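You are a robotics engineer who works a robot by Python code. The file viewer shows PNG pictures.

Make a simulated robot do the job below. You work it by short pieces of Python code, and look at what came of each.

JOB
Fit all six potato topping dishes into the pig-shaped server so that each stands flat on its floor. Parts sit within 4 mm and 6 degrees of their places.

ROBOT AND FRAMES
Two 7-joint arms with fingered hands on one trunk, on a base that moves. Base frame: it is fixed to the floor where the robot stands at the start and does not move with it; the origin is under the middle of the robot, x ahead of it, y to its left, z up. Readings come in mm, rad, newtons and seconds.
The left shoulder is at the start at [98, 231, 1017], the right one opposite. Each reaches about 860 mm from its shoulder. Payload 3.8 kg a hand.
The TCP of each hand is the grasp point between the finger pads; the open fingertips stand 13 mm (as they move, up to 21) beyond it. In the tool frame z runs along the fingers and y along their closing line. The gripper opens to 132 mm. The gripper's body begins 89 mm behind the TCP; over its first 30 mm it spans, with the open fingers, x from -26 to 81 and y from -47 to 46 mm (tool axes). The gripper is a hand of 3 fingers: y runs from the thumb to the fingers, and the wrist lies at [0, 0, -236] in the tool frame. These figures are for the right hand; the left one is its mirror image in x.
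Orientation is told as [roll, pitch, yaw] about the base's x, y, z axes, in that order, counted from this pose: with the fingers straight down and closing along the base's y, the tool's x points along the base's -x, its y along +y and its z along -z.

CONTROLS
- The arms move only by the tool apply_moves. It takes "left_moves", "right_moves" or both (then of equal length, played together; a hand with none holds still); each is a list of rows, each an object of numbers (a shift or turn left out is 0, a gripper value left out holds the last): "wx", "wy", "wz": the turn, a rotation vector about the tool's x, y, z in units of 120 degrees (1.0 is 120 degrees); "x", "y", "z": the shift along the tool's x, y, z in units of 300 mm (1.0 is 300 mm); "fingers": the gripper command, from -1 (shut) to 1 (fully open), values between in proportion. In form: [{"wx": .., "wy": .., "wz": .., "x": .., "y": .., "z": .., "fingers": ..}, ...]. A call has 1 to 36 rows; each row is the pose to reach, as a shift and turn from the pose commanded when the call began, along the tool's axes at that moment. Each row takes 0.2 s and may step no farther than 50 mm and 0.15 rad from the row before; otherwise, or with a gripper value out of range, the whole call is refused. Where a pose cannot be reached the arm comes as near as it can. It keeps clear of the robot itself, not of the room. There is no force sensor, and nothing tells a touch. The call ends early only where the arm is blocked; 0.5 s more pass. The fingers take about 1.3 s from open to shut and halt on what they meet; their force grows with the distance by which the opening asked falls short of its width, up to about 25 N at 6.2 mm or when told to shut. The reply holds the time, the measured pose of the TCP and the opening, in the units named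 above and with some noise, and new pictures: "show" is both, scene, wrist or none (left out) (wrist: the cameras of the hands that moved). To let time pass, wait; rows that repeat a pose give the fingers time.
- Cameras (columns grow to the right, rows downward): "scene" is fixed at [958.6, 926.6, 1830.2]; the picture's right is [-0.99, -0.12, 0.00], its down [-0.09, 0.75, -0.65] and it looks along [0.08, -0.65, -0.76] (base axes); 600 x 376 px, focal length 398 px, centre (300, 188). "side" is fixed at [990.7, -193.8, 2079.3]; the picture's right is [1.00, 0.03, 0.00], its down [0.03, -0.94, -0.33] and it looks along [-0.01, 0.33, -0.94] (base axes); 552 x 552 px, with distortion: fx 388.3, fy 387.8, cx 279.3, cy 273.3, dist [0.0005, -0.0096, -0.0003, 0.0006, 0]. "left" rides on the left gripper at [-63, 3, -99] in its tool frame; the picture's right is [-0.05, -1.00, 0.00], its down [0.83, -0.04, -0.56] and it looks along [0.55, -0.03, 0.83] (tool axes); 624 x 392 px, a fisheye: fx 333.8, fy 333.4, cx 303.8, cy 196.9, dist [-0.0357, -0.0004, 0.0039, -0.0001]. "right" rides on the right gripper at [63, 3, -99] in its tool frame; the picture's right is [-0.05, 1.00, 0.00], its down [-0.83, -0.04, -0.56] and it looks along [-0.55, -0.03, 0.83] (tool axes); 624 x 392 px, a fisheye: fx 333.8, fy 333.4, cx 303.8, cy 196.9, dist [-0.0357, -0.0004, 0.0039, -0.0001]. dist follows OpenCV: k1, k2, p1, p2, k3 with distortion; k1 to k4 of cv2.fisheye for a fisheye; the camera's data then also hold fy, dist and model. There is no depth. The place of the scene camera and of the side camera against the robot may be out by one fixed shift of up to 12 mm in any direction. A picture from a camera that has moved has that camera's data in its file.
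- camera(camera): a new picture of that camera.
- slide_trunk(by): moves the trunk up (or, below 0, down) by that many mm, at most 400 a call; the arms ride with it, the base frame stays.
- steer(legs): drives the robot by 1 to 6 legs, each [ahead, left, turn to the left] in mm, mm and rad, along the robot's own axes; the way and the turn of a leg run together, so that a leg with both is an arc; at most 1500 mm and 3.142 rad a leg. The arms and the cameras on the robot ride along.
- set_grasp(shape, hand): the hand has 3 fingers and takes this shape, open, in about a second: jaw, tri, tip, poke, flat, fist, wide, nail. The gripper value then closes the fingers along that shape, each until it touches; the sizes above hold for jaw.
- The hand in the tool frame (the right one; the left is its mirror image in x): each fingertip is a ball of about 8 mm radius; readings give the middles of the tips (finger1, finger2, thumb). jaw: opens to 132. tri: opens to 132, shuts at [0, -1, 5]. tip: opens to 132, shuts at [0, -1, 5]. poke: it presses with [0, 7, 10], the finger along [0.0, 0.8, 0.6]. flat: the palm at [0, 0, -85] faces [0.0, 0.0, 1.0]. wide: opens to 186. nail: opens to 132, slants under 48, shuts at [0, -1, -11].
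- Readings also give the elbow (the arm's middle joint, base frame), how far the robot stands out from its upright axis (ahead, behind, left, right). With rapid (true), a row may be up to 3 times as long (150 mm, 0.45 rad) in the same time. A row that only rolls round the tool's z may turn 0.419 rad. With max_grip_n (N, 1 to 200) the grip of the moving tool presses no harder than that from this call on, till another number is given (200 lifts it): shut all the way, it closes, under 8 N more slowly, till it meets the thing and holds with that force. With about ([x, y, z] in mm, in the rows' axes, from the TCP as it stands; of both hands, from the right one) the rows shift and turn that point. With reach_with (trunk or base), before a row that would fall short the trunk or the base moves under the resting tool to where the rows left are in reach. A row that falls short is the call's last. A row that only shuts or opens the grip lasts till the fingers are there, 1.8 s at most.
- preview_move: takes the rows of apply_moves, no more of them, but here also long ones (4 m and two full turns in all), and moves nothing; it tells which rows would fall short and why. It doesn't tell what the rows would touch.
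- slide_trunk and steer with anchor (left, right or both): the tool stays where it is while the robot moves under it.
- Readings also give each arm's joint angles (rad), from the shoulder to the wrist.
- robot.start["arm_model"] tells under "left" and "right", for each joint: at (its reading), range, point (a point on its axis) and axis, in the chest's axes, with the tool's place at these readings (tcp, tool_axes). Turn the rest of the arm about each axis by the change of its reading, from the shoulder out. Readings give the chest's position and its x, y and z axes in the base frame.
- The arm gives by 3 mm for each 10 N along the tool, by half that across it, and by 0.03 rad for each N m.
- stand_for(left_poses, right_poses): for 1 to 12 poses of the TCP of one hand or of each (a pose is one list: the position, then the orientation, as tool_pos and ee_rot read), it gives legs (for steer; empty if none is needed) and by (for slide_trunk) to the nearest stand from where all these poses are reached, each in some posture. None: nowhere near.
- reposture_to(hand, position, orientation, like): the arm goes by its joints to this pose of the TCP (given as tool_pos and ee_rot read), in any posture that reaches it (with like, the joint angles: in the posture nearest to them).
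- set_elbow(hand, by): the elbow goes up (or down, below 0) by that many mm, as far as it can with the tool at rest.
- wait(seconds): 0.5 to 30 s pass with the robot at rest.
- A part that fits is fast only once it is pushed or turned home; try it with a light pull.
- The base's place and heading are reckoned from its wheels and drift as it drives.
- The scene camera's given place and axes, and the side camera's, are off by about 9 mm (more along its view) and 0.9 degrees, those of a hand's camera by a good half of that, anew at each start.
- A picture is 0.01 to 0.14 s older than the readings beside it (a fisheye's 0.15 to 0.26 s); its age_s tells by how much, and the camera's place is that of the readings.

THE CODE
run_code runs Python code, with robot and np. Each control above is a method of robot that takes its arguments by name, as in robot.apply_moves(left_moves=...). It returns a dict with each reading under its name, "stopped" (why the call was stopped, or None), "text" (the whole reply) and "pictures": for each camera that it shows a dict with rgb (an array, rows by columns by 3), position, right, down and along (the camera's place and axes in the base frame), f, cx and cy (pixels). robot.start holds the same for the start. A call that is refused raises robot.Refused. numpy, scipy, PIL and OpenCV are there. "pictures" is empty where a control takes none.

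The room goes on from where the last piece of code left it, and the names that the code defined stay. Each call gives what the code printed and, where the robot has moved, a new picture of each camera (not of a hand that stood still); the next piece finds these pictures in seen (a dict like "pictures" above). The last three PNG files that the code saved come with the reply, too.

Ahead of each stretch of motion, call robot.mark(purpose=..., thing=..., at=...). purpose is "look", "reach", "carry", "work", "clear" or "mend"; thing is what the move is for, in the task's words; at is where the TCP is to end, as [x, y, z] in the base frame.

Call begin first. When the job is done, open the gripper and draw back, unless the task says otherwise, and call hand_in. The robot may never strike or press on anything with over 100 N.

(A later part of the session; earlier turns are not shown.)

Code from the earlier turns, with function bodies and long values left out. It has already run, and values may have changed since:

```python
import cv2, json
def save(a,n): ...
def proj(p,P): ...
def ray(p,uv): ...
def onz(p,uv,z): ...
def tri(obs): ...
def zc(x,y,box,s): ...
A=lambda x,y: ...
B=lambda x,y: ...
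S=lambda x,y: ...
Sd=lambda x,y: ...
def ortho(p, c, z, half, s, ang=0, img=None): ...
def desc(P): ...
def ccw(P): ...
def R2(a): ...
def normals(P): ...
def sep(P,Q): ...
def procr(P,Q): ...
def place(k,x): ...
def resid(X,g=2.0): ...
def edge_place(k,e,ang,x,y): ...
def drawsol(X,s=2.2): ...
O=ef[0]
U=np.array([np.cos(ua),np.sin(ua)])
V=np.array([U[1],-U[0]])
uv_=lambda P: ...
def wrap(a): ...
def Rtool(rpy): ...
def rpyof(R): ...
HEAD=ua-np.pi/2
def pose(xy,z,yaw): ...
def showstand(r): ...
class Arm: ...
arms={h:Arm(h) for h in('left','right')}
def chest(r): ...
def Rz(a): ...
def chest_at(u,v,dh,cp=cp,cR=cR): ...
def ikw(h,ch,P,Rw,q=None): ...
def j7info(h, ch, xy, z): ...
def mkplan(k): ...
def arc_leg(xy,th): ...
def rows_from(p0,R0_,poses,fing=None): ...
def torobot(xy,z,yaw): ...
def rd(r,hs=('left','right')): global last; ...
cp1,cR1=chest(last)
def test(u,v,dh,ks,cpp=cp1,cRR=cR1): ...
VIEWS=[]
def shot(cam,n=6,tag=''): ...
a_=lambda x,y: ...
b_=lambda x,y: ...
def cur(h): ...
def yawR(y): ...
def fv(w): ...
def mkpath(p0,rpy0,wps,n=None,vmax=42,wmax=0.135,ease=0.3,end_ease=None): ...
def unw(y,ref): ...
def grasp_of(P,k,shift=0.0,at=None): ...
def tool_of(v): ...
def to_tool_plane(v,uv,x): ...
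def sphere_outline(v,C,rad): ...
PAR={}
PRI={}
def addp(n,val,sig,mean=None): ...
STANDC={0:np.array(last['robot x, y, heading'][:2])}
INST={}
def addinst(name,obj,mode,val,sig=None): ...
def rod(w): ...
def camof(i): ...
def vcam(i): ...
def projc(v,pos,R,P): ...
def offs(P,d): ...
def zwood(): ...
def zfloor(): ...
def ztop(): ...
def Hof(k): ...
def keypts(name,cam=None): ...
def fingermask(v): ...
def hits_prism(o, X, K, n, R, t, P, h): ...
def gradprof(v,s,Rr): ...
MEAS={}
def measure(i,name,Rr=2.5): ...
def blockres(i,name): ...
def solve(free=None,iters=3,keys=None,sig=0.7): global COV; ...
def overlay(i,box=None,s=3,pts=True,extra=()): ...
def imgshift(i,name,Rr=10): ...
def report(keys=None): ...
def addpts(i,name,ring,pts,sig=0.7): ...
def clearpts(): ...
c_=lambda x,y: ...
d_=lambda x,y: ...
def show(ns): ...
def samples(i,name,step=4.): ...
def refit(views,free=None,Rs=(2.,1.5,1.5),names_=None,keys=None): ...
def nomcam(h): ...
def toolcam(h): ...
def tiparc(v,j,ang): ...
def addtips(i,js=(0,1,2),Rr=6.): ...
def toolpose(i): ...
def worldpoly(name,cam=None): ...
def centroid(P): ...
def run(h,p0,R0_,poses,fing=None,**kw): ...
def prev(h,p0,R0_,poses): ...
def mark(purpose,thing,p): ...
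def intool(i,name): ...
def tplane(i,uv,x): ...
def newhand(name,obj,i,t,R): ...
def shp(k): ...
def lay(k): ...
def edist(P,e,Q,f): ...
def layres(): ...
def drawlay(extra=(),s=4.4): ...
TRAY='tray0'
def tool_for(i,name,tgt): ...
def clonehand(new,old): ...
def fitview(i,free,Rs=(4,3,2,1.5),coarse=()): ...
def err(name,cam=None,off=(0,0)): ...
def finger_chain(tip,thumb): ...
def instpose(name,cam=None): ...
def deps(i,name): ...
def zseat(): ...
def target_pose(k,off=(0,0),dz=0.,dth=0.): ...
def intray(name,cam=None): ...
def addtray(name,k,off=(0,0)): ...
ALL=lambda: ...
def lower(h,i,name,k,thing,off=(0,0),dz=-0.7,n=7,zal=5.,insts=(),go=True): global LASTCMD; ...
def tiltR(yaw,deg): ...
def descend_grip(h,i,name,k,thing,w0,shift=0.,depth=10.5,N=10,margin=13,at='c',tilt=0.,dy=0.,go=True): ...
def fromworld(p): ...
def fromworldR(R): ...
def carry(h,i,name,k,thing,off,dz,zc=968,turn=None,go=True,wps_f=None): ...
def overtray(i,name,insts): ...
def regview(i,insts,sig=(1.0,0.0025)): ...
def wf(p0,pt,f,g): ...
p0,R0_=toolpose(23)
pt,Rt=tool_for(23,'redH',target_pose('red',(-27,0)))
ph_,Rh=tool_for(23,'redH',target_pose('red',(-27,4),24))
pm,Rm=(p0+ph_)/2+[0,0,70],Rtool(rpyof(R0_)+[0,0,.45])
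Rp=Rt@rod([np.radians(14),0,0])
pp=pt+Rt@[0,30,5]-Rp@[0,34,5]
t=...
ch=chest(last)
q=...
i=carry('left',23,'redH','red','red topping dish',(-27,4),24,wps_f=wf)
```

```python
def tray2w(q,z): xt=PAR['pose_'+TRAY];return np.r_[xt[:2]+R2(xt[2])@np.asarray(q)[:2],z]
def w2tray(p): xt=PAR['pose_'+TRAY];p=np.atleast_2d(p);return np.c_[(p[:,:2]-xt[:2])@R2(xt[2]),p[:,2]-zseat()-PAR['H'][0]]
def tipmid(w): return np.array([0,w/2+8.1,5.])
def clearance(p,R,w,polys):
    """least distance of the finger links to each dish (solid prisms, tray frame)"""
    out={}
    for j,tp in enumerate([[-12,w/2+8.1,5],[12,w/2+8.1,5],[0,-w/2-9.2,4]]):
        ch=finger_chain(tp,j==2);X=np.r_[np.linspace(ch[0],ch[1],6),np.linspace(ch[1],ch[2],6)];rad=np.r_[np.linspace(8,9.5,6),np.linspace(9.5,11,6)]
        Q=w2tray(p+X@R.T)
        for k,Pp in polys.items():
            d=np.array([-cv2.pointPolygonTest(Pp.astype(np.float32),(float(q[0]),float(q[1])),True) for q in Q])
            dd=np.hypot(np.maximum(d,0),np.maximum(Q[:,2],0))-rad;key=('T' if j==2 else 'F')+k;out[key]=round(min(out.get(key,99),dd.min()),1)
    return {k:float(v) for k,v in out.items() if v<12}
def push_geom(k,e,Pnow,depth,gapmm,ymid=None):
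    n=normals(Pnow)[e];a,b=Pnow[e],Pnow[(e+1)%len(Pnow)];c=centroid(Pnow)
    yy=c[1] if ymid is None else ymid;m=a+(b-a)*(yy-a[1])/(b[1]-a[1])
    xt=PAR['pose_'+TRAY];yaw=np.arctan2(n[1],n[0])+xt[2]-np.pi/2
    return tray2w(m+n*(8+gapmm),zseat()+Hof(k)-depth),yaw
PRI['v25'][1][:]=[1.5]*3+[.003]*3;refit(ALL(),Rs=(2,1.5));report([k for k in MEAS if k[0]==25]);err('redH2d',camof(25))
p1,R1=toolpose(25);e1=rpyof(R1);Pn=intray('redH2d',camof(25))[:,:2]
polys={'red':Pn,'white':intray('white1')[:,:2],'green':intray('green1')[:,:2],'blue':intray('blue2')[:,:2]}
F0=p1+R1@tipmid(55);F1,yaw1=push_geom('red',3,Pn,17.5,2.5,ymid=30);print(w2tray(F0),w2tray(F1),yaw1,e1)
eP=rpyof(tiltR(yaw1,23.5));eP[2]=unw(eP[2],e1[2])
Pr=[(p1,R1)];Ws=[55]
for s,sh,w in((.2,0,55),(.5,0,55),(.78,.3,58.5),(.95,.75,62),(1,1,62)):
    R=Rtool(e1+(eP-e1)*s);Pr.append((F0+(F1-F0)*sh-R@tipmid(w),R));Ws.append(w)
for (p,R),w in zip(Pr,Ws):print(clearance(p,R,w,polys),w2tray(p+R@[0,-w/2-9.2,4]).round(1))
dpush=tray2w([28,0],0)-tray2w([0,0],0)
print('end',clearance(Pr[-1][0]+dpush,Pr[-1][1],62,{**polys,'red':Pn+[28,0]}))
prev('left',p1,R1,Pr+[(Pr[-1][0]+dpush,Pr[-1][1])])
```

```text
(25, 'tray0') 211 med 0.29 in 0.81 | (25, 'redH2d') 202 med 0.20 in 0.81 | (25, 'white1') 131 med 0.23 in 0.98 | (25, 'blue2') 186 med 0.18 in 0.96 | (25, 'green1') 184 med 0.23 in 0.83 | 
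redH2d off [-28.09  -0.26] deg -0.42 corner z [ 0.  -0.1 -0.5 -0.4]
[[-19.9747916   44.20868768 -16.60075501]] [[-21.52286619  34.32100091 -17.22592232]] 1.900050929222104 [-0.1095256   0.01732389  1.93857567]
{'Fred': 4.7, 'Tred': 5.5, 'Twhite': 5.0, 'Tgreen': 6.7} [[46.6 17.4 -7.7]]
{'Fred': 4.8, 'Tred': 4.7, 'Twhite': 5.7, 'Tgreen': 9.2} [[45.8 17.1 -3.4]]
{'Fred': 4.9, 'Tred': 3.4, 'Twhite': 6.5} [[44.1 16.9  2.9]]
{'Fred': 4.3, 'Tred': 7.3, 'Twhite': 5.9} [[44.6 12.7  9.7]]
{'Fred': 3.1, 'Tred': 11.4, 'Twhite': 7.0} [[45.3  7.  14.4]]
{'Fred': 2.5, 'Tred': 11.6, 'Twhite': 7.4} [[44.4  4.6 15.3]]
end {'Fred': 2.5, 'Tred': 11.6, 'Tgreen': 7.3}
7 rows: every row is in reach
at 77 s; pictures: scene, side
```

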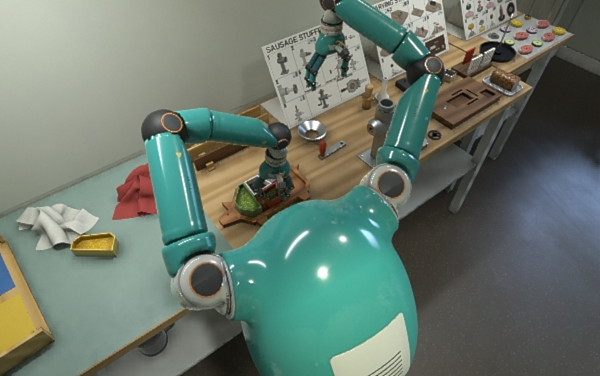

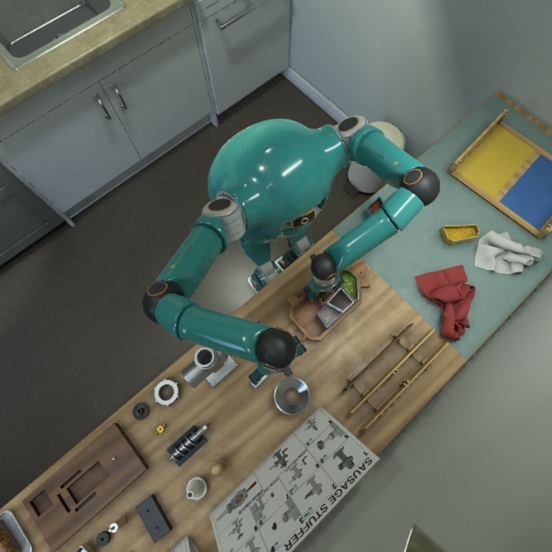

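```python
mark('work','red topping dish',Pr[-1][0])
run('left',p1,R1,Pr,[fv(w) for w in Ws])
def settled(name_hand,i,new):
    t,Rd=instpose(name_hand,camof(i));addinst(new,INST[name_hand][0],'tray',[t[0],t[1],np.arctan2(Rd[1,0],Rd[0,0])],[3,3,.05])
settled('redH2d',25,'red1')
def look(h,tag,insts,new=(),coarse=None,sig=(1.5,.004)):
    shot(h,tag=tag);i=len(VIEWS)-1;regview(i,[TRAY]+insts,sig)
    old=[n for n in insts if n not in new]
    co=coarse or old[:2]
    for n in co: print('shift',n,imgshift(i,n,8),end='; ')
    solve(['v%d'%i],3,[(i,n) for n in co],sig=2)
    refit([i],['v%d'%i],Rs=(3,2),names_=[TRAY]+old,keys=[(i,n) for n in [TRAY]+old])
    for n in new:
        print('shift',n,imgshift(i,n,8),end='; ');solve(['pose_'+n],3,[(i,n)],sig=2)
    fitview(i,['v%d'%i]+['pose_'+n for n in new],Rs=(3,2,1.5));show(['v%d'%i])
    for n in insts:err(n)
    save(overlay(i,None,2),'a.png');return i
i=look('left','red released',['blue2','green1','white1','red1'],['red1'])
p1,R1=toolpose(i);tips=w2tray(p1+np.array(last['left_fingertips'])@R1.T);Pn=intray('red1')[:,:2]
print(tips.round(1),(tips[:2,:2]-Pn[3])@normals(Pn)[3]-8)
```

```text
stopped None t 79.6
left [1120.9, 154.3, 909.5] [-0.408, -0.007, 1.903] w 62.1 q [2.587, 0.218, -1.827, 1.574, -1.058, 1.436, 2.901] elb [1237.1, 295.0, 1260.8]
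base [952.4, 499.0, -0.915] chest [974.2, 471.7, 1096.3] trunk [-397.0, 85.0]
[[-12.3, 39.5, 4.5], [11.8, 39.1, 5.6], [0.9, -40.4, 3.9]]
view 26 left red released [1059.7  200.3  999. ] [0. 0. 0.] [0. 0. 0.]
shift blue2 (np.float64(2.5), np.float64(4.5)); shift green1 (np.float64(3.5), np.float64(3.5)); shift red1 (np.float64(-1.0), np.float64(0.0)); (26, 'tray0') 185 med 0.34 in 0.85 | (26, 'blue2') 192 med 0.20 in 0.88 | (26, 'green1') 198 med 0.20 in 0.88 | (26, 'white1') 152 med 0.21 in 0.95 | (26, 'red1') 288 med 0.28 in 0.77 | 
v26 [-5.7110e-01  1.3632e+00 -1.8922e+00 -5.0000e-04  3.6000e-03 -1.3000e-03] +- [0.123 0.144 0.119 0.001 0.001 0.001]
blue2 off [ 1.01 -0.57] deg 0.20 corner z [0. 0. 0. 0.]
green1 off [1. 0.] deg 0.07 corner z [0. 0. 0. 0. 0. 0.]
white1 off [-0.3   1.05] deg 0.24 corner z [-0. -0. -0. -0.]
red1 off [-28.42  -0.27] deg -0.20 corner z [-0. -0. -0. -0.]
[[-16.2  46.9 -18.5]
 [-25.4  24.6 -19.4]
 [ 45.1   4.9  13.5]] [2.55919802 1.77653018]
at 80 s; pictures: scene, left, side, a.png
```

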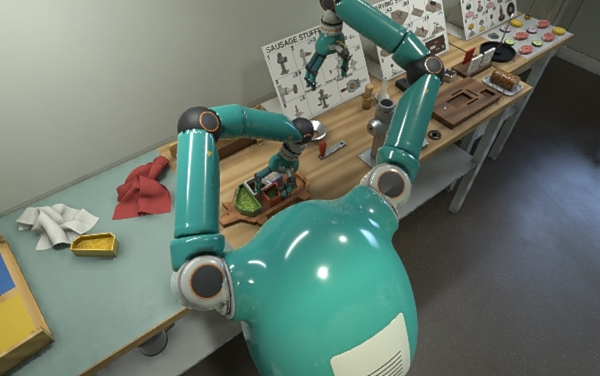

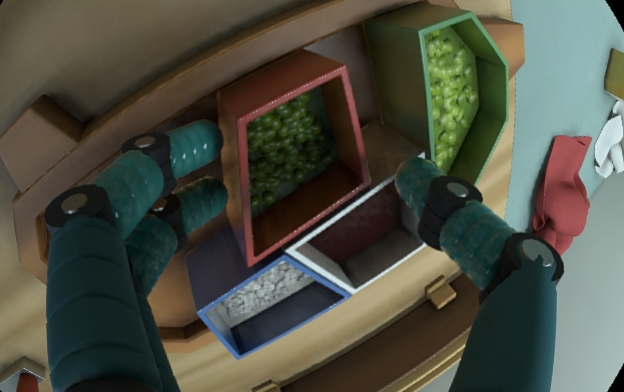

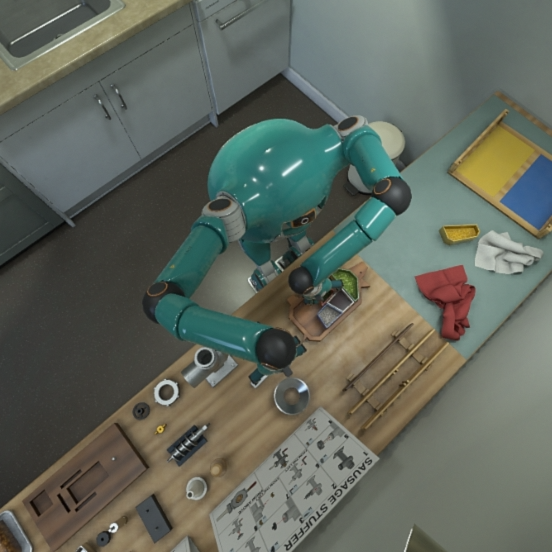

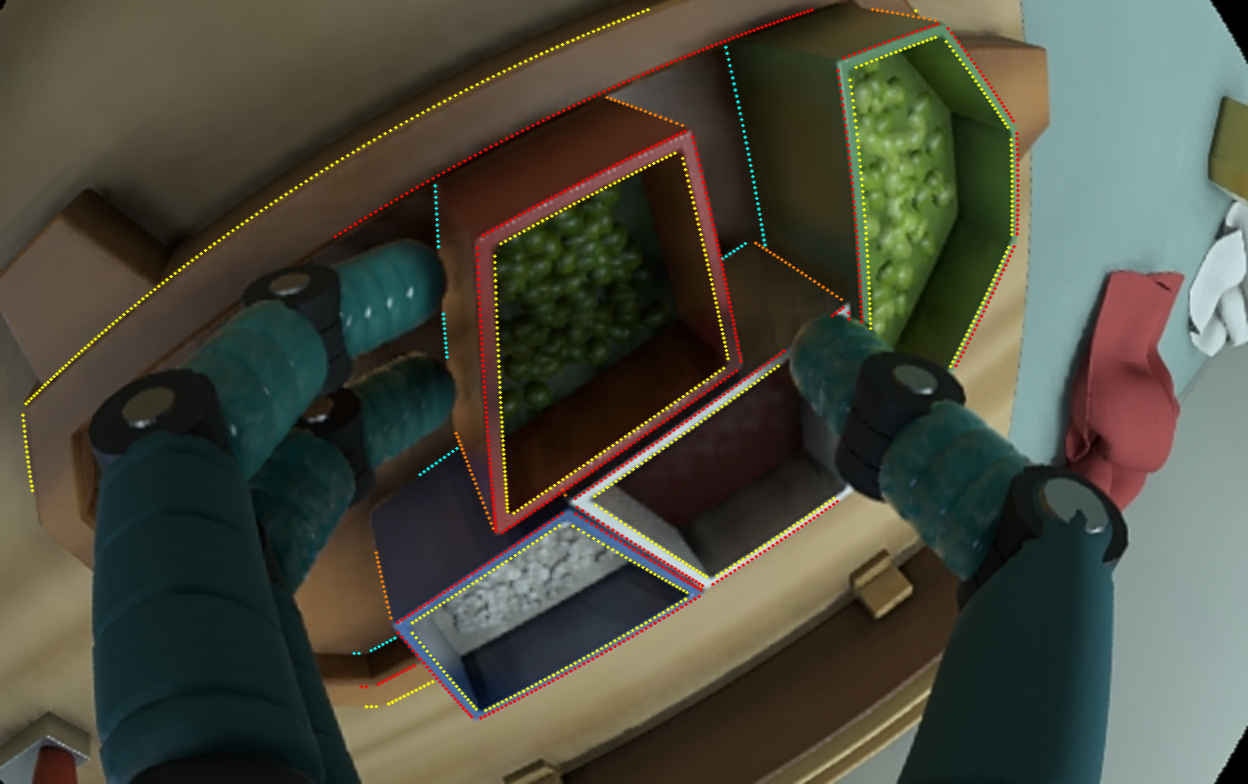

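```python
def push(h,i,name,e,tgt,thing,dz=0.,n=9,dyaw=0.):
    p1,R1=toolpose(i);tips=w2tray(p1+np.array(last[h+'_fingertips'])@R1.T);Pn=intray(name)[:,:2];N=normals(Pn)[e]
    g=((tips[:2,:2]-Pn[e])@N-8).mean();d,th=err(name)
    mv=np.array(tgt)-d+[g/abs(N[0]),0];dw=tray2w(mv,dz)-tray2w([0,0],0);print('push',mv,g)
    s=(1-np.cos(np.pi*np.linspace(0,1,n+1)[1:]))/2*.7+.3*np.linspace(0,1,n+1)[1:]
    F=p1+R1@tipmid(last[h+'_gripper_width']);P=[]
    for a in s:
        Rq=rod([0,0,dyaw*a]);P.append((fromworld(F+dw*a+Rq@(p1-F)),fromworldR(Rq@R1)))
    if not prev(h,fromworld(p1),fromworldR(R1),P): return None
    mark('work',thing,P[-1][0]);run(h,fromworld(p1),fromworldR(R1),P);return mv
mv=push('left',i,'red1',3,(0.4,0.5),'red topping dish',dz=1.)
addtray('red2','red',(0.4,0.3))
i=look('left','red pushed',['blue2','green1','white1','red2'],['red2'])
```

```text
red1 off [-28.42  -0.27] deg -0.20 corner z [-0. -0. -0. -0.]
push [31.19760679  0.77106457] 2.16786409914101
9 rows: every row is in reach
stopped None t 81.6
left [1140.6, 176.1, 910.9] [-0.408, -0.003, 1.899] w 62.3 q [2.597, 0.307, -1.841, 1.709, -1.077, 1.4, 2.936] elb [1258.5, 306.0, 1273.0]
base [952.4, 499.0, -0.915] chest [974.2, 471.8, 1096.3] trunk [-397.0, 85.0]
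[[-12.3, 39.9, 4.9], [11.8, 39.1, 5.6], [0.9, -40.4, 3.9]]
view 27 left red pushed [1082.2  222.4 1000.8] [0. 0. 0.] [0. 0. 0.]
shift blue2 (np.float64(4.0), np.float64(2.0)); shift green1 (np.float64(6.5), np.float64(-1.0)); shift red2 (np.float64(-3.0), np.float64(4.5)); (27, 'tray0') 157 med 0.32 in 0.89 | (27, 'blue2') 146 med 0.17 in 0.90 | (27, 'green1') 245 med 0.25 in 0.80 | (27, 'white1') 226 med 0.23 in 0.93 | (27, 'red2') 286 med 0.36 in 0.80 | 
v27 [-1.0565e+00 -1.5229e+00 -2.3301e+00  1.9000e-03  9.0000e-04 -1.0000e-03] +- [0.128 0.133 0.118 0.001 0.001 0.001]
blue2 off [ 1.01 -0.57] deg 0.20 corner z [0. 0. 0. 0.]
green1 off [1. 0.] deg 0.07 corner z [0. 0. 0. 0. 0. 0.]
white1 off [-0.3   1.05] deg 0.24 corner z [-0. -0. -0. -0.]
red2 off [-1.29 -0.77] deg -0.07 corner z [-0. -0. -0. -0.]
at 82 s; pictures: scene, left, side, a.png
```

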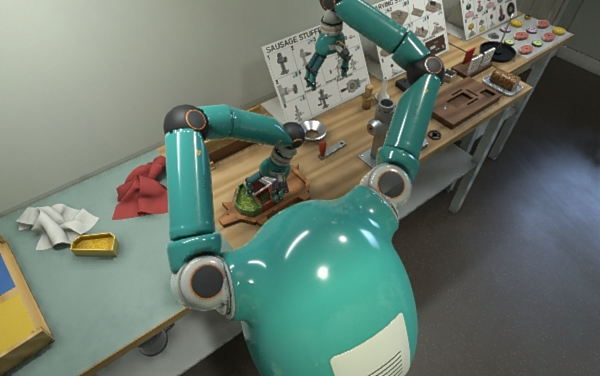

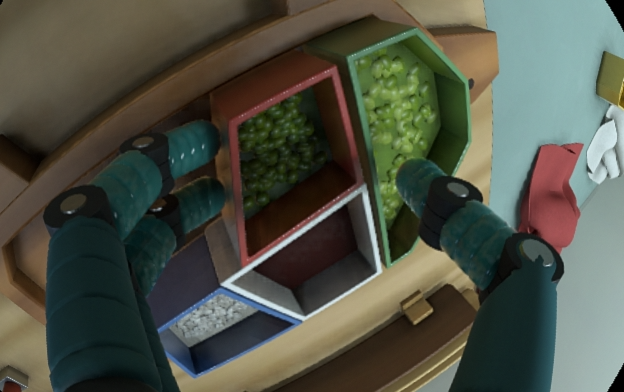

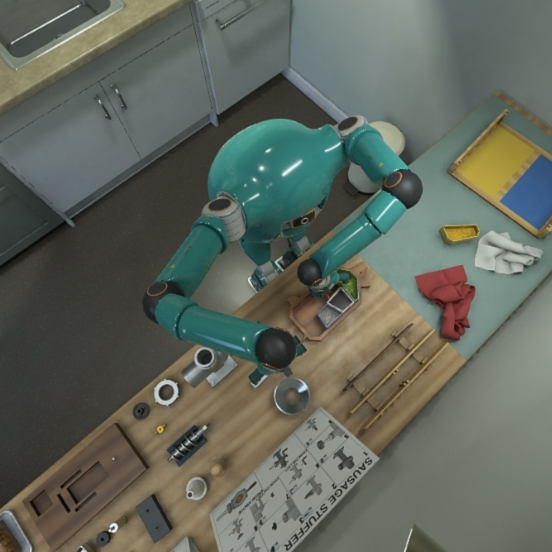

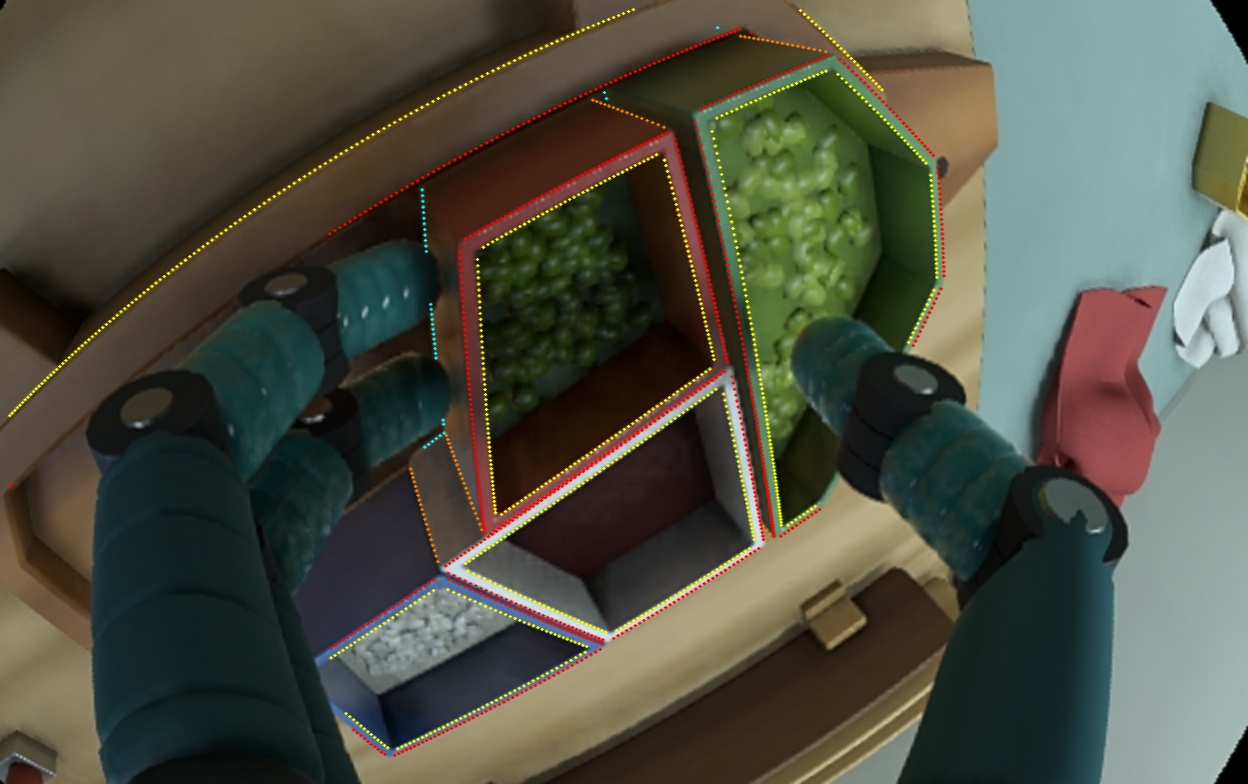

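```python
refit(ALL(),Rs=(1.5,))
for n_ in('green1','white1','blue2','red2'):err(n_)
def grasp_pose(name,k,shift=0.,depth=10.5,tilt=0.,at='c'):
    W_=worldpoly(name);c,y,w=grasp_of(W_[:,:2],k,shift,at=centroid(W_[:,:2]) if at=='c' else None);Rg=tiltR(y,tilt)
    return np.r_[c,W_[0,2]-depth]-4.8*Rg[:,2],Rg,w
def placed_pose(name,k,pg,Rg,off=(0,0),dz=0):
    t,Rd=instpose(name);tg=target_pose(k,off,dz);return tg[0]+tg[1]@Rd.T@(pg-t),tg[1]@Rd.T@Rg
pgT,RgT,wT=grasp_pose('teal0','teal');ppT,RpT=placed_pose('teal0','teal',pgT,RgT,(-27,0));print(wT,uv_(pgT),np.degrees(rpyof(RgT)[2]-HEAD),np.degrees(rpyof(RpT)[2]-HEAD))
Rq=RpT@rod([np.radians(21),0,0]);pq=ppT+RpT@tipmid(66)-Rq@tipmid(70)-[0,0,6]
pgY,RgY,wY=grasp_pose('yellow0','yellow');ppY,RpY=placed_pose('yellow0','yellow',pgY,RgY);print(wY)
seq=[('Th',pgT+[0,0,70],RgT),('Tg',pgT,RgT),('Tp+',ppT+[0,0,65],RpT),('Tp',ppT,RpT),('roll',pq,Rq),('push',pq+np.r_[29*U,0],Rq),('Yh',pgY+[0,0,70],RgY),('Yg',pgY,RgY),('Yp+',ppY+[0,0,65],RpY),('Yp',ppY,RpY)]
a=arms['left'];old=a.rng[6].copy();a.rng[6]=[-9,9]
for (u,v,dh) in [(-80,-300,-.1),(-80,-290,.1),(-120,-280,.15),(-120,-300,.15),(-140,-280,.2),(-160,-280,.25),(-110,-290,.05),(-150,-300,.1)]:
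    ch=chest_at(u,v,dh,cp1,cR1);s=f'{u},{v},{dh}: '
    for nme,p,R in seq:
        q0=np.array([2.5,.8,-1.75,1.8,-1.15,1.25,wrap(rpyof(R)[2]-HEAD-1)+1]);q,e,er=ikw('left',ch,p,R,q0);s+=f'{nme}[{e+100*er:.0f} {q[3]:.1f} {q[6]:.2f}] '
    print(s)
a.rng[6]=old
```

```text
green1 off [ 1.04 -0.01] deg 0.08 corner z [-0. -0. -0. -0. -0. -0.]
white1 off [-0.21  1.04] deg 0.14 corner z [-0. -0. -0. -0.]
blue2 off [ 1.   -0.44] deg 0.07 corner z [-0. -0. -0. -0.]
red2 off [-1.33 -0.59] deg -0.04 corner z [-0. -0. -0. -0.]
61.177998466724645 [[150.  48.]] 170.14853820470535 169.71142443351314
114.59449575670266
-80,-300,-0.1: Th[0 2.5 2.64] Tg[2 2.5 2.66] Tp+[0 1.3 2.83] Tp[0 1.4 2.87] roll[0 0.9 2.77] push[0 1.1 2.83] Yh[0 1.3 1.39] Yg[0 1.4 1.41] Yp+[0 1.0 1.30] Yp[0 1.0 1.33] 
-80,-290,0.1: Th[0 2.3 2.58] Tg[0 2.4 2.66] Tp+[0 1.1 2.69] Tp[0 1.1 2.73] roll[0 0.5 2.55] push[0 0.8 2.66] Yh[0 1.1 1.34] Yg[0 1.2 1.36] Yp+[0 0.6 1.10] Yp[0 0.7 1.15] 
-120,-280,0.15: Th[0 2.3 2.46] Tg[0 2.4 2.53] Tp+[0 1.2 2.72] Tp[0 1.3 2.76] roll[0 0.9 2.67] push[0 1.1 2.73] Yh[0 1.0 1.23] Yg[0 1.1 1.25] Yp+[0 0.9 1.18] Yp[0 1.0 1.22] 
-120,-300,0.15: Th[0 2.3 2.42] Tg[0 2.3 2.49] Tp+[0 1.2 2.66] Tp[0 1.2 2.70] roll[0 0.8 2.59] push[0 1.0 2.66] Yh[0 0.9 1.16] Yg[0 0.9 1.19] Yp+[0 0.8 1.10] Yp[0 0.8 1.14] 
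-140,-280,0.2: Th[0 2.3 2.38] Tg[0 2.3 2.44] Tp+[0 1.3 2.69] Tp[0 1.3 2.73] roll[0 1.0 2.67] push[0 1.1 2.72] Yh[0 0.9 1.13] Yg[0 0.9 1.16] Yp+[0 0.9 1.16] Yp[0 1.0 1.20] 
-160,-280,0.25: Th[0 2.2 2.29] Tg[0 2.3 2.35] Tp+[0 1.3 2.66] Tp[0 1.3 2.70] roll[0 1.0 2.66] push[0 1.2 2.70] Yh[0 0.7 1.02] Yg[0 0.8 1.05] Yp+[0 1.0 1.14] Yp[0 1.0 1.18] 
-110,-290,0.05: Th[0 2.4 2.51] Tg[0 2.4 2.57] Tp+[0 1.3 2.76] Tp[0 1.3 2.81] roll[0 0.9 2.72] push[0 1.1 2.77] Yh[0 1.1 1.28] Yg[0 1.2 1.30] Yp+[0 1.0 1.23] Yp[0 1.0 1.27] 
-150,-300,0.1: Th[0 2.3 2.35] Tg[0 2.3 2.40] Tp+[0 1.3 2.71] Tp[0 1.4 2.76] roll[0 1.1 2.71] push[0 1.2 2.75] Yh[0 0.9 1.10] Yg[0 0.9 1.13] Yp+[0 1.0 1.20] Yp[0 1.1 1.23]
at 82 s; pictures: none, as the robot has not moved
```

```python
bx=np.array(last['robot x, y, heading']);gB=O-120*U-295*V;thB=HEAD+0.10;dth=thB-bx[2]
d_b=R2(-bx[2])@(gB-bx[:2]);legB=arc_leg(d_b,dth);print(legB,dth)
def preStep(p,R): return np.r_[bx[:2]+R2(-dth)@(p[:2]-gB),p[2]],Rz(-dth)@R
ph,Rh=preStep(pgT+[0,0,75],RgT);print(uv_(ph))
p1,R1=toolpose(27);e1=rpyof(R1);eh=rpyof(Rh);eh[2]=unw(eh[2],e1[2]);back=R1[:,1]*[1,1,0];back/=np.linalg.norm(back)
PL=mkpath(p1,e1,[(p1+back*4+[0,0,6],e1),(p1+back*6+[0,0,42],e1*.9+eh*.1),(np.r_[p1[:2]*.65+ph[:2]*.35,985],e1*.4+eh*.6),(ph,eh)],ease=.3);n=len(PL)
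p2,R2_=cur('right');PR=mkpath(p2,rpyof(R2_),[(p2+np.r_[-110*U-40*V,0],rpyof(R2_))],n=n)
rowsL=rows_from(p1,R1,PL,[None]*4+[fv(w) for w in np.linspace(66,88,n-4)]);rowsR=rows_from(p2,R2_,PR)
t=robot.preview_move(left_moves=rowsL,right_moves=rowsR)['text'];print(n,t[:200])
if 'every row' in t:
    mark('clear','red topping dish',ph)
    r=robot.apply_moves(left_moves=rowsL,right_moves=rowsR);rd(r)
    if not r['stopped']:
        mark('reach','teal topping dish',pgT+[0,0,75])
        r=robot.steer(legs=[[float(legB[0]),float(legB[1]),float(dth)]]);rd(r);print(uv_(np.array(r['robot x, y, heading'][:2])),uv_(np.array(r['right_tool_pos'])),uv_(np.array(r['left_tool_pos'])))
```

```text
[-77.76222429 -40.09826144] 0.20097216957951347
[[116. 172.]]
12 every row is in reach
left fingertips at the last pose, as now bent (base frame): [[1321.0, 348.0, 966.0], [1331.0, 326.0, 966.0], [1399.0, 366.0, 967.0]]
right fingertips at the last pose, as now ben
stopped None t 84.4
left [1362.8, 353.6, 971.0] [-0.001, 0.004, 1.952] w 85.9 q [2.578, 1.588, -1.902, 2.328, -1.176, 1.389, 2.438] elb [1477.3, 627.9, 1251.3]
right [864.7, -136.0, 1151.2] [0.004, -0.002, -0.913] w 99.6 q [2.635, 1.67, -1.719, 1.391, 1.918, -2.018, -1.288] elb [665.9, 43.3, 1246.9]
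base [952.4, 499.0, -0.915] chest [974.5, 472.4, 1095.2] trunk [-397.0, 85.0]
stopped None t 85.9
left [1301.5, 467.7, 971.8] [-0.004, 0.003, 2.158] w 86.1 q [2.58, 1.587, -1.902, 2.327, -1.175, 1.389, 2.44] elb [1356.3, 759.4, 1248.6]
right [913.4, -111.0, 1149.8] [0.003, -0.002, -0.707] w 99.6 q [2.634, 1.669, -1.717, 1.393, 1.918, -2.018, -1.288] elb [685.5, 21.6, 1251.0]
base [870.9, 529.3, -0.71] chest [895.4, 506.7, 1096.2] trunk [-395.0, 86.0]
[[-118. -295.]] [[-527.  199.]] [[152.  45.]]
at 86 s; pictures: scene, right, left, side
```

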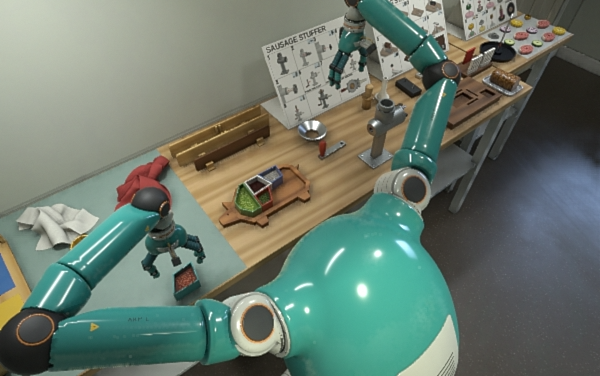

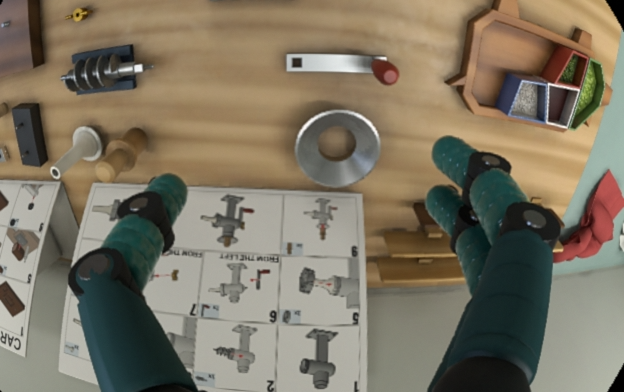

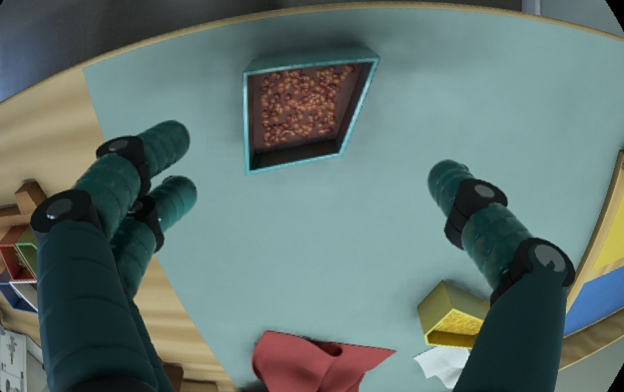

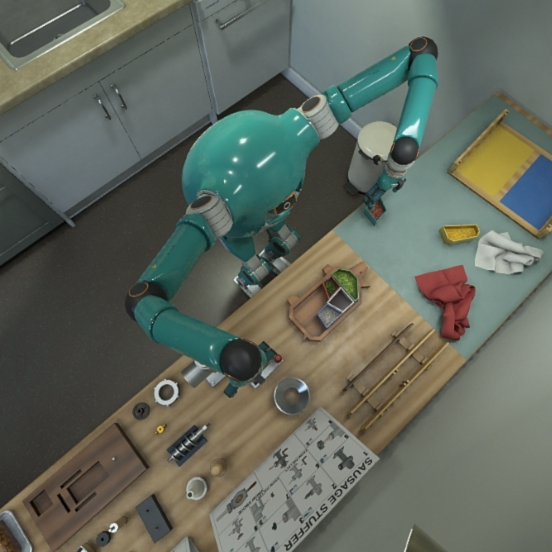

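```python
STAND=1;STANDC[1]=np.array(last['robot x, y, heading'][:2]);addp('stand1',np.zeros(3),[6,6,.015])
def fromworld(p):
    s=PAR['stand%d'%STAND];c=np.r_[STANDC[STAND],0];return rod([0,0,-s[2]])@(np.asarray(p)-c-np.r_[s[:2],0])+c
def fromworldR(R): return rod([0,0,-PAR['stand%d'%STAND][2]])@R
shot('left',tag='hover teal');iL=len(VIEWS)-1;shot('right',tag='stand B');iR=len(VIEWS)-1
regview(iL,['teal0','yellow0']);regview(iR,['tray0','blue2','white1','red2','green1'])
ks=[(iL,'teal0'),(iL,'yellow0'),(iR,'tray0'),(iR,'white1')]
for k in ks:print(k,imgshift(*k,10),end='; ')
solve(['stand1','v%d'%iL,'v%d'%iR],3,ks,sig=2)
refit([iL,iR],['stand1','v%d'%iL,'v%d'%iR],Rs=(3,2),keys=[(i_,n_) for i_ in(iL,iR) for n_ in VIEWS[i_]['insts']])
refit(ALL(),Rs=(2,1.5));report([k for k in MEAS if k[0]>=iL]);show(['stand1','v%d'%iL,'v%d'%iR,'gap']);print(*desc(shp('teal')))
for n_ in('green1','white1','blue2','red2'):err(n_)
print(intool(iL,'teal0').round(1))
save(np.hstack([overlay(iL,(220,30,400,190),4),overlay(iR,(440,0,624,160),4)]),'a.png')
```

```text
view 28 left hover teal [1263.8  520.7 1068.9] [0. 0. 0.] [0. 0. 0.]
view 29 right stand B [ 867.8  -68.  1249.7] [0. 0. 0.] [0. 0. 0.]
(28, 'teal0') (np.float64(1.5), np.float64(-6.5)); (28, 'yellow0') (np.float64(3.5), np.float64(-2.0)); (29, 'tray0') (np.float64(0.0), np.float64(-0.5)); (29, 'white1') (np.float64(0.5), np.float64(-0.5)); (28, 'teal0') 234 med 0.40 in 0.66 | (28, 'yellow0') 43 med 0.31 in 0.72 | (29, 'tray0') 94 med 0.30 in 0.86 | (29, 'white1') 59 med 0.28 in 1.00 | (29, 'blue2') 82 med 0.24 in 0.84 | (29, 'red2') 65 med 0.22 in 0.88 | (29, 'green1') 74 med 0.41 in 0.65 | 
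stand1 [ 2.3842 -0.9272 -0.004 ] +- [1.037 1.214 0.002]
v28 [-2.209e-01 -7.029e-01 -2.421e-01 -1.000e-04  1.400e-03 -7.000e-04] +- [0.878 0.867 0.643 0.002 0.002 0.002]
v29 [ 2.872e-01  6.774e-01 -6.184e-01  6.000e-04  1.000e-03  1.300e-03] +- [0.884 0.866 0.799 0.002 0.002 0.002]
gap [2.19 2.17] +- [0.297 0.203]
c [ 0. -0.] L [62.5 57.7 60.8 70.3] ang [100.  74. 119.  67.] area 3701
green1 off [ 1.04 -0.01] deg 0.01 corner z [0. 0. 0. 0. 0. 0.]
white1 off [-0.17  1.16] deg 0.02 corner z [-0. -0. -0. -0.]
blue2 off [ 1.1  -0.24] deg 0.08 corner z [-0. -0. -0. -0.]
red2 off [-1.24 -0.52] deg -0.11 corner z [-0. -0. -0. -0.]
[[-22.6  35.   70. ]
 [ 39.9  35.4  70.2]
 [ 24.7 -20.2  70.4]
 [-34.4 -34.3  70.3]]
at 86 s; pictures: a.png
```

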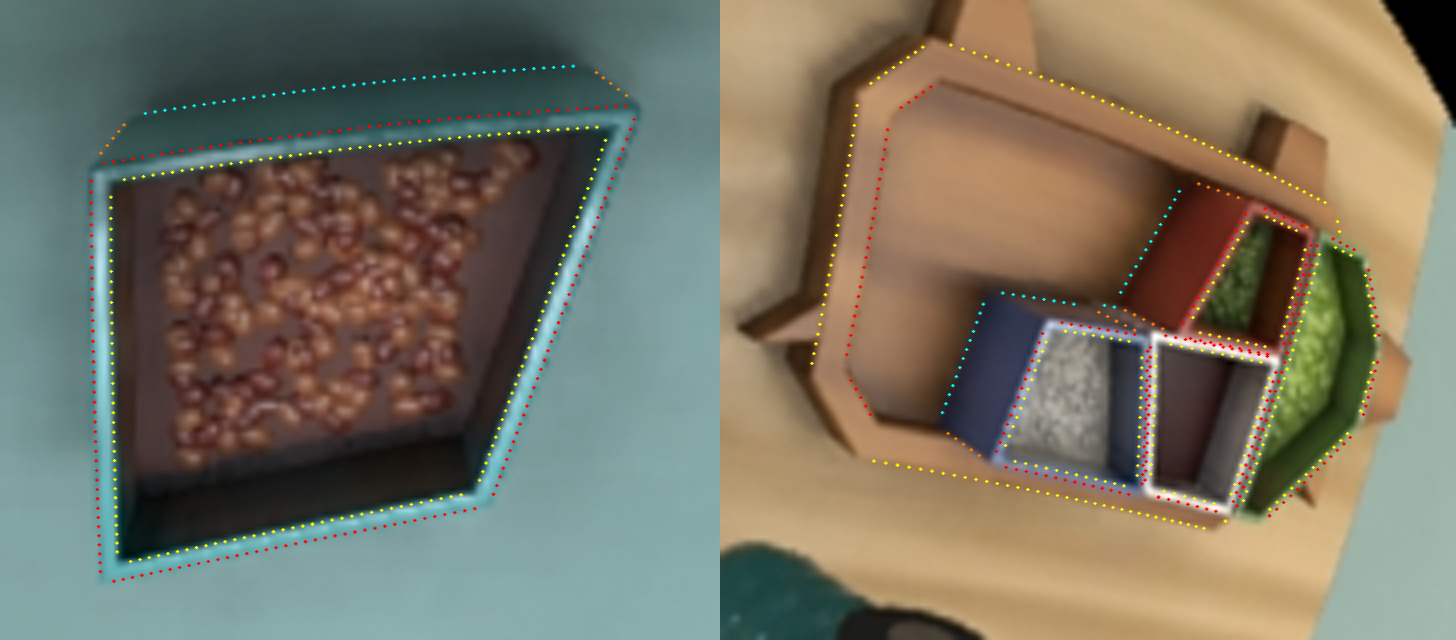

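```python
j=descend_grip('left',iL,'teal0','teal','teal topping dish',88,shift=0,depth=11.5,margin=20)
```

```text
grasp [1298.9760647   466.80423852  893.73737612] -236.86503061685104 61.00015518784969
6 rows: every row is in reach
stopped None t 87.4
left [1297.8, 466.9, 894.0] [0.003, -0.004, 2.152] w 80.6 q [2.391, 1.525, -1.96, 2.379, -1.381, 1.213, 2.513] elb [1368.9, 739.4, 1229.5]
base [870.5, 529.4, -0.71] chest [895.7, 506.6, 1096.1] trunk [-395.0, 86.0]
[[-12.0, 48.2, 4.9], [11.9, 48.7, 5.7], [0.0, -50.5, 4.6]]
stopped None t 89.2
left [1297.9, 466.9, 894.5] [0.005, -0.004, 2.152] w 57.4 q [2.391, 1.527, -1.96, 2.379, -1.379, 1.213, 2.513] elb [1371.4, 740.4, 1227.3]
base [870.6, 529.4, -0.71] chest [895.7, 506.7, 1096.1] trunk [-395.0, 86.0]
[[-12.1, 36.2, 4.6], [11.9, 36.1, 5.4], [-1.2, -38.5, 4.1]]
view 30 left gripped teal [1262.1  517.4  993.4] [0. 0. 0.] [0. 0. 0.]
shift tealH (np.float64(4.0), np.float64(4.5)); (30, 'tealH') 295 med 0.36 in 0.65 | 
[[-21.3  29.8  -6.4]
 [ 41.2  29.2  -5.8]
 [ 25.  -26.2  -6.2]
 [-34.3 -39.2  -6.8]] [901.6 900.9 901.1 901.8]
at 89 s; pictures: scene, left, side, a.png
```

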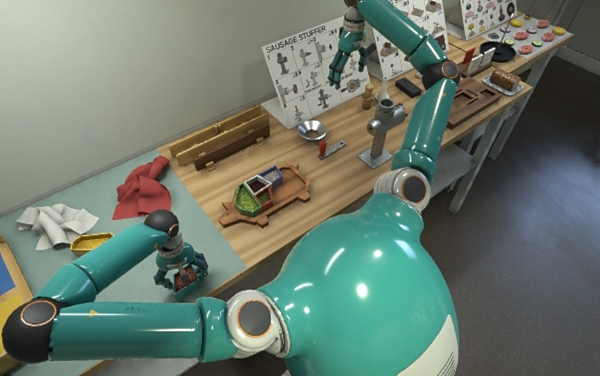

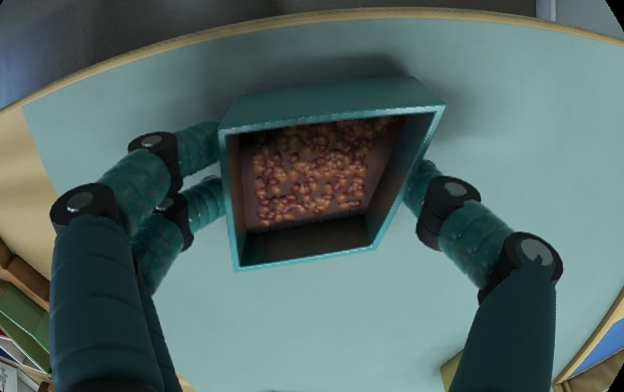

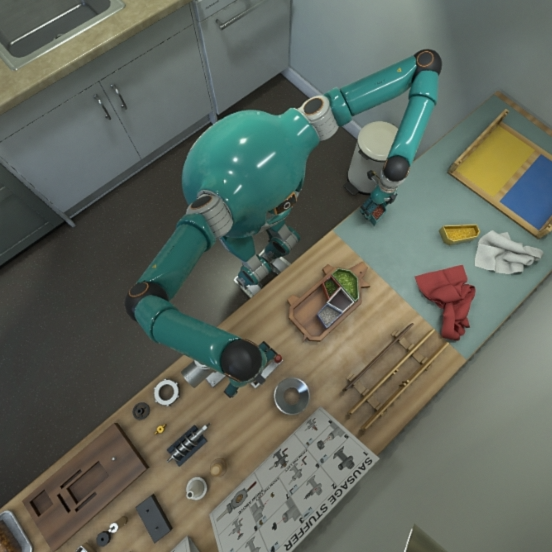

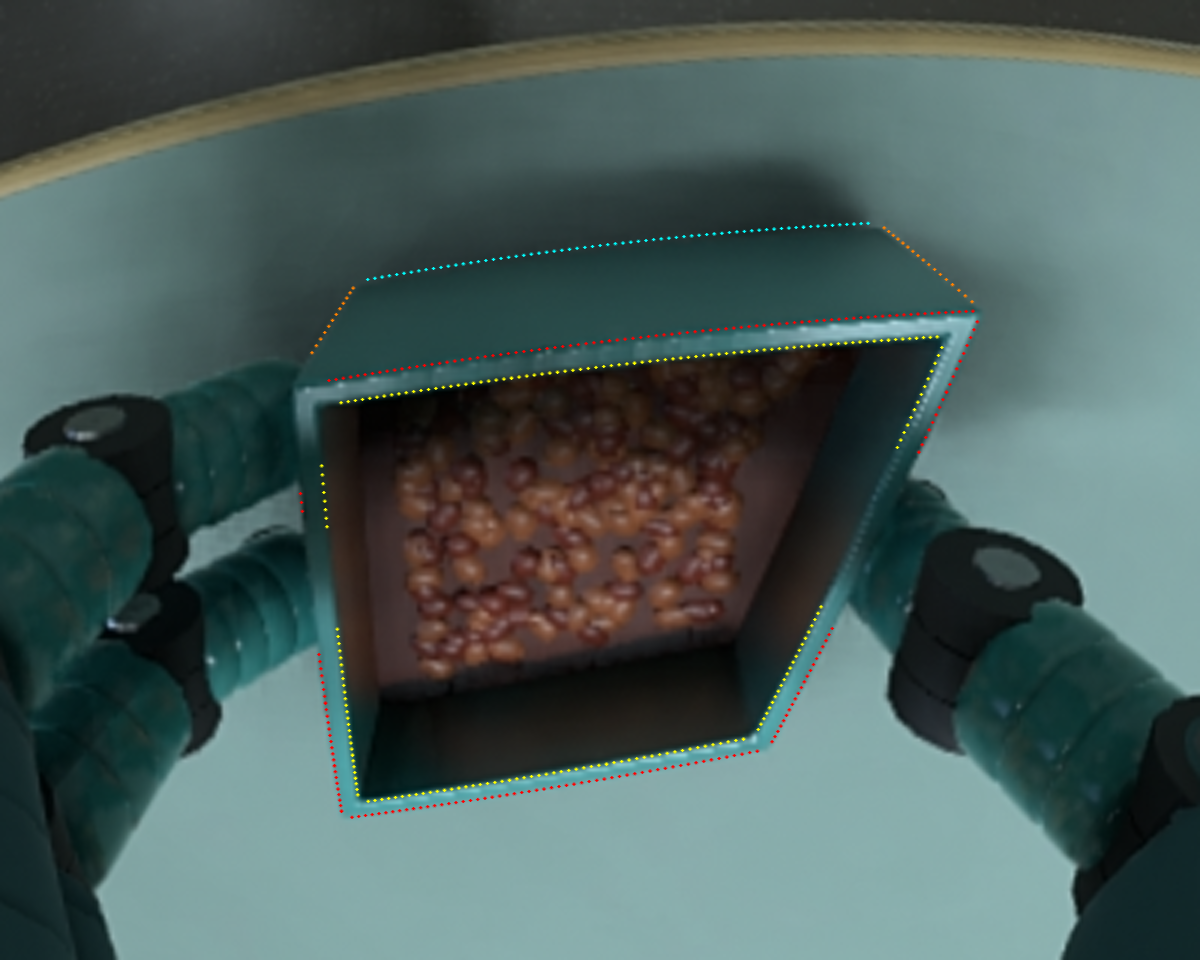

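```python
refit(ALL(),Rs=(2,1.5));print(*desc(shp('teal')));show(['gap','wall'])
others=lambda:{'white':intray('white1')[:,:2],'green':intray('green1')[:,:2],'blue':intray('blue2')[:,:2],'red':intray('red2')[:,:2]}
for D in(25,27,29):
    p,R=tool_for(30,'tealH',target_pose('teal',(-D,0)));print(D,clearance(p,R,71,others()))
def wf(p0,pt,f,g):
    zc=968
    return [(p0+[0,0,30],f(0)),(g(.1,zc-8),f(.15)),(g(.5,zc+2),f(.58)),(g(.93,zc),f(.97)),(g(1,pt[2]+14),f(1)),(pt,f(1))]
i=carry('left',30,'tealH','teal','teal topping dish',(-28,4),24,wps_f=wf)
if i: overtray(i,'tealH',['red2','blue2','white1','green1'])
```

```text
c [ 0. -0.] L [62.4 57.9 60.7 70.3] ang [100.  74. 118.  67.] area 3706
gap [2.16 2.18] +- [0.296 0.203]
wall [2.6] +- [0.01]
25 {'Tred': -0.2}
27 {'Tred': 1.5}
29 {'Tred': 3.2}
[1067.88585923  126.30237345  925.36692269] -0.6935422888945585
15 rows: every row is in reach
stopped None t 92.6
left [1066.9, 123.9, 922.8] [0.003, 0.0, 2.143] w 57.2 q [2.475, 0.223, -1.71, 1.293, -1.014, 1.272, 2.733] elb [1208.0, 380.7, 1230.1]
base [870.5, 529.4, -0.71] chest [897.1, 507.2, 1094.8] trunk [-395.0, 86.0]
[[-12.1, 36.2, 4.6], [11.7, 35.2, 4.6], [-1.2, -38.5, 4.1]]
view 31 left teal over tray [1031.4  175.4 1022.4] [0. 0. 0.] [0. 0. 0.]
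shift tray0 (np.float64(5.5), np.float64(4.0)); shift red2 (np.float64(6.0), np.float64(1.5)); (31, 'tealH2') 320 med 0.26 in 0.81 | (31, 'tray0') 225 med 0.20 in 0.88 | (31, 'red2') 142 med 0.27 in 0.89 | (31, 'blue2') 124 med 0.31 in 0.81 | (31, 'white1') 58 med 0.46 in 0.66 | (31, 'green1') 160 med 0.89 in 0.34 | 
(31, 'tray0') 235 med 0.20 in 0.89 | (31, 'red2') 142 med 0.29 in 0.85 | (31, 'tealH2') 321 med 0.23 in 0.82 | (31, 'blue2') 125 med 0.25 in 0.87 | (31, 'white1') 60 med 0.23 in 0.92 | (31, 'green1') 162 med 0.40 in 0.88 | 
v31 [-1.750e+00 -8.100e-02  6.009e-01  1.600e-03 -1.700e-03  1.000e-03] +- [0.696 0.706 0.333 0.001 0.002 0.002]
foot [4.56] +- [0.181]
gap [2.12 2.22] +- [0.293 0.202]
red2 off [-1.41 -0.14] deg -0.15 corner z [0. 0. 0. 0.]
blue2 off [ 0.89 -0.43] deg 0.06 corner z [-0. -0. -0. -0.]
white1 off [-0.26  1.01] deg 0.01 corner z [0. 0. 0. 0.]
green1 off [ 1.08 -0.03] deg -0.01 corner z [0. 0. 0. 0. 0. 0.]
tealH2 off [-30.86   4.26] deg 0.56 corner z [23.2 22.8 23.3 23.7]
[[-20.7  29.7  -5.5]
 [ 41.6  28.8  -5. ]
 [ 25.2 -26.9  -5.6]
 [-34.1 -39.7  -6.2]]
at 93 s; pictures: scene, left, side, a.png
```

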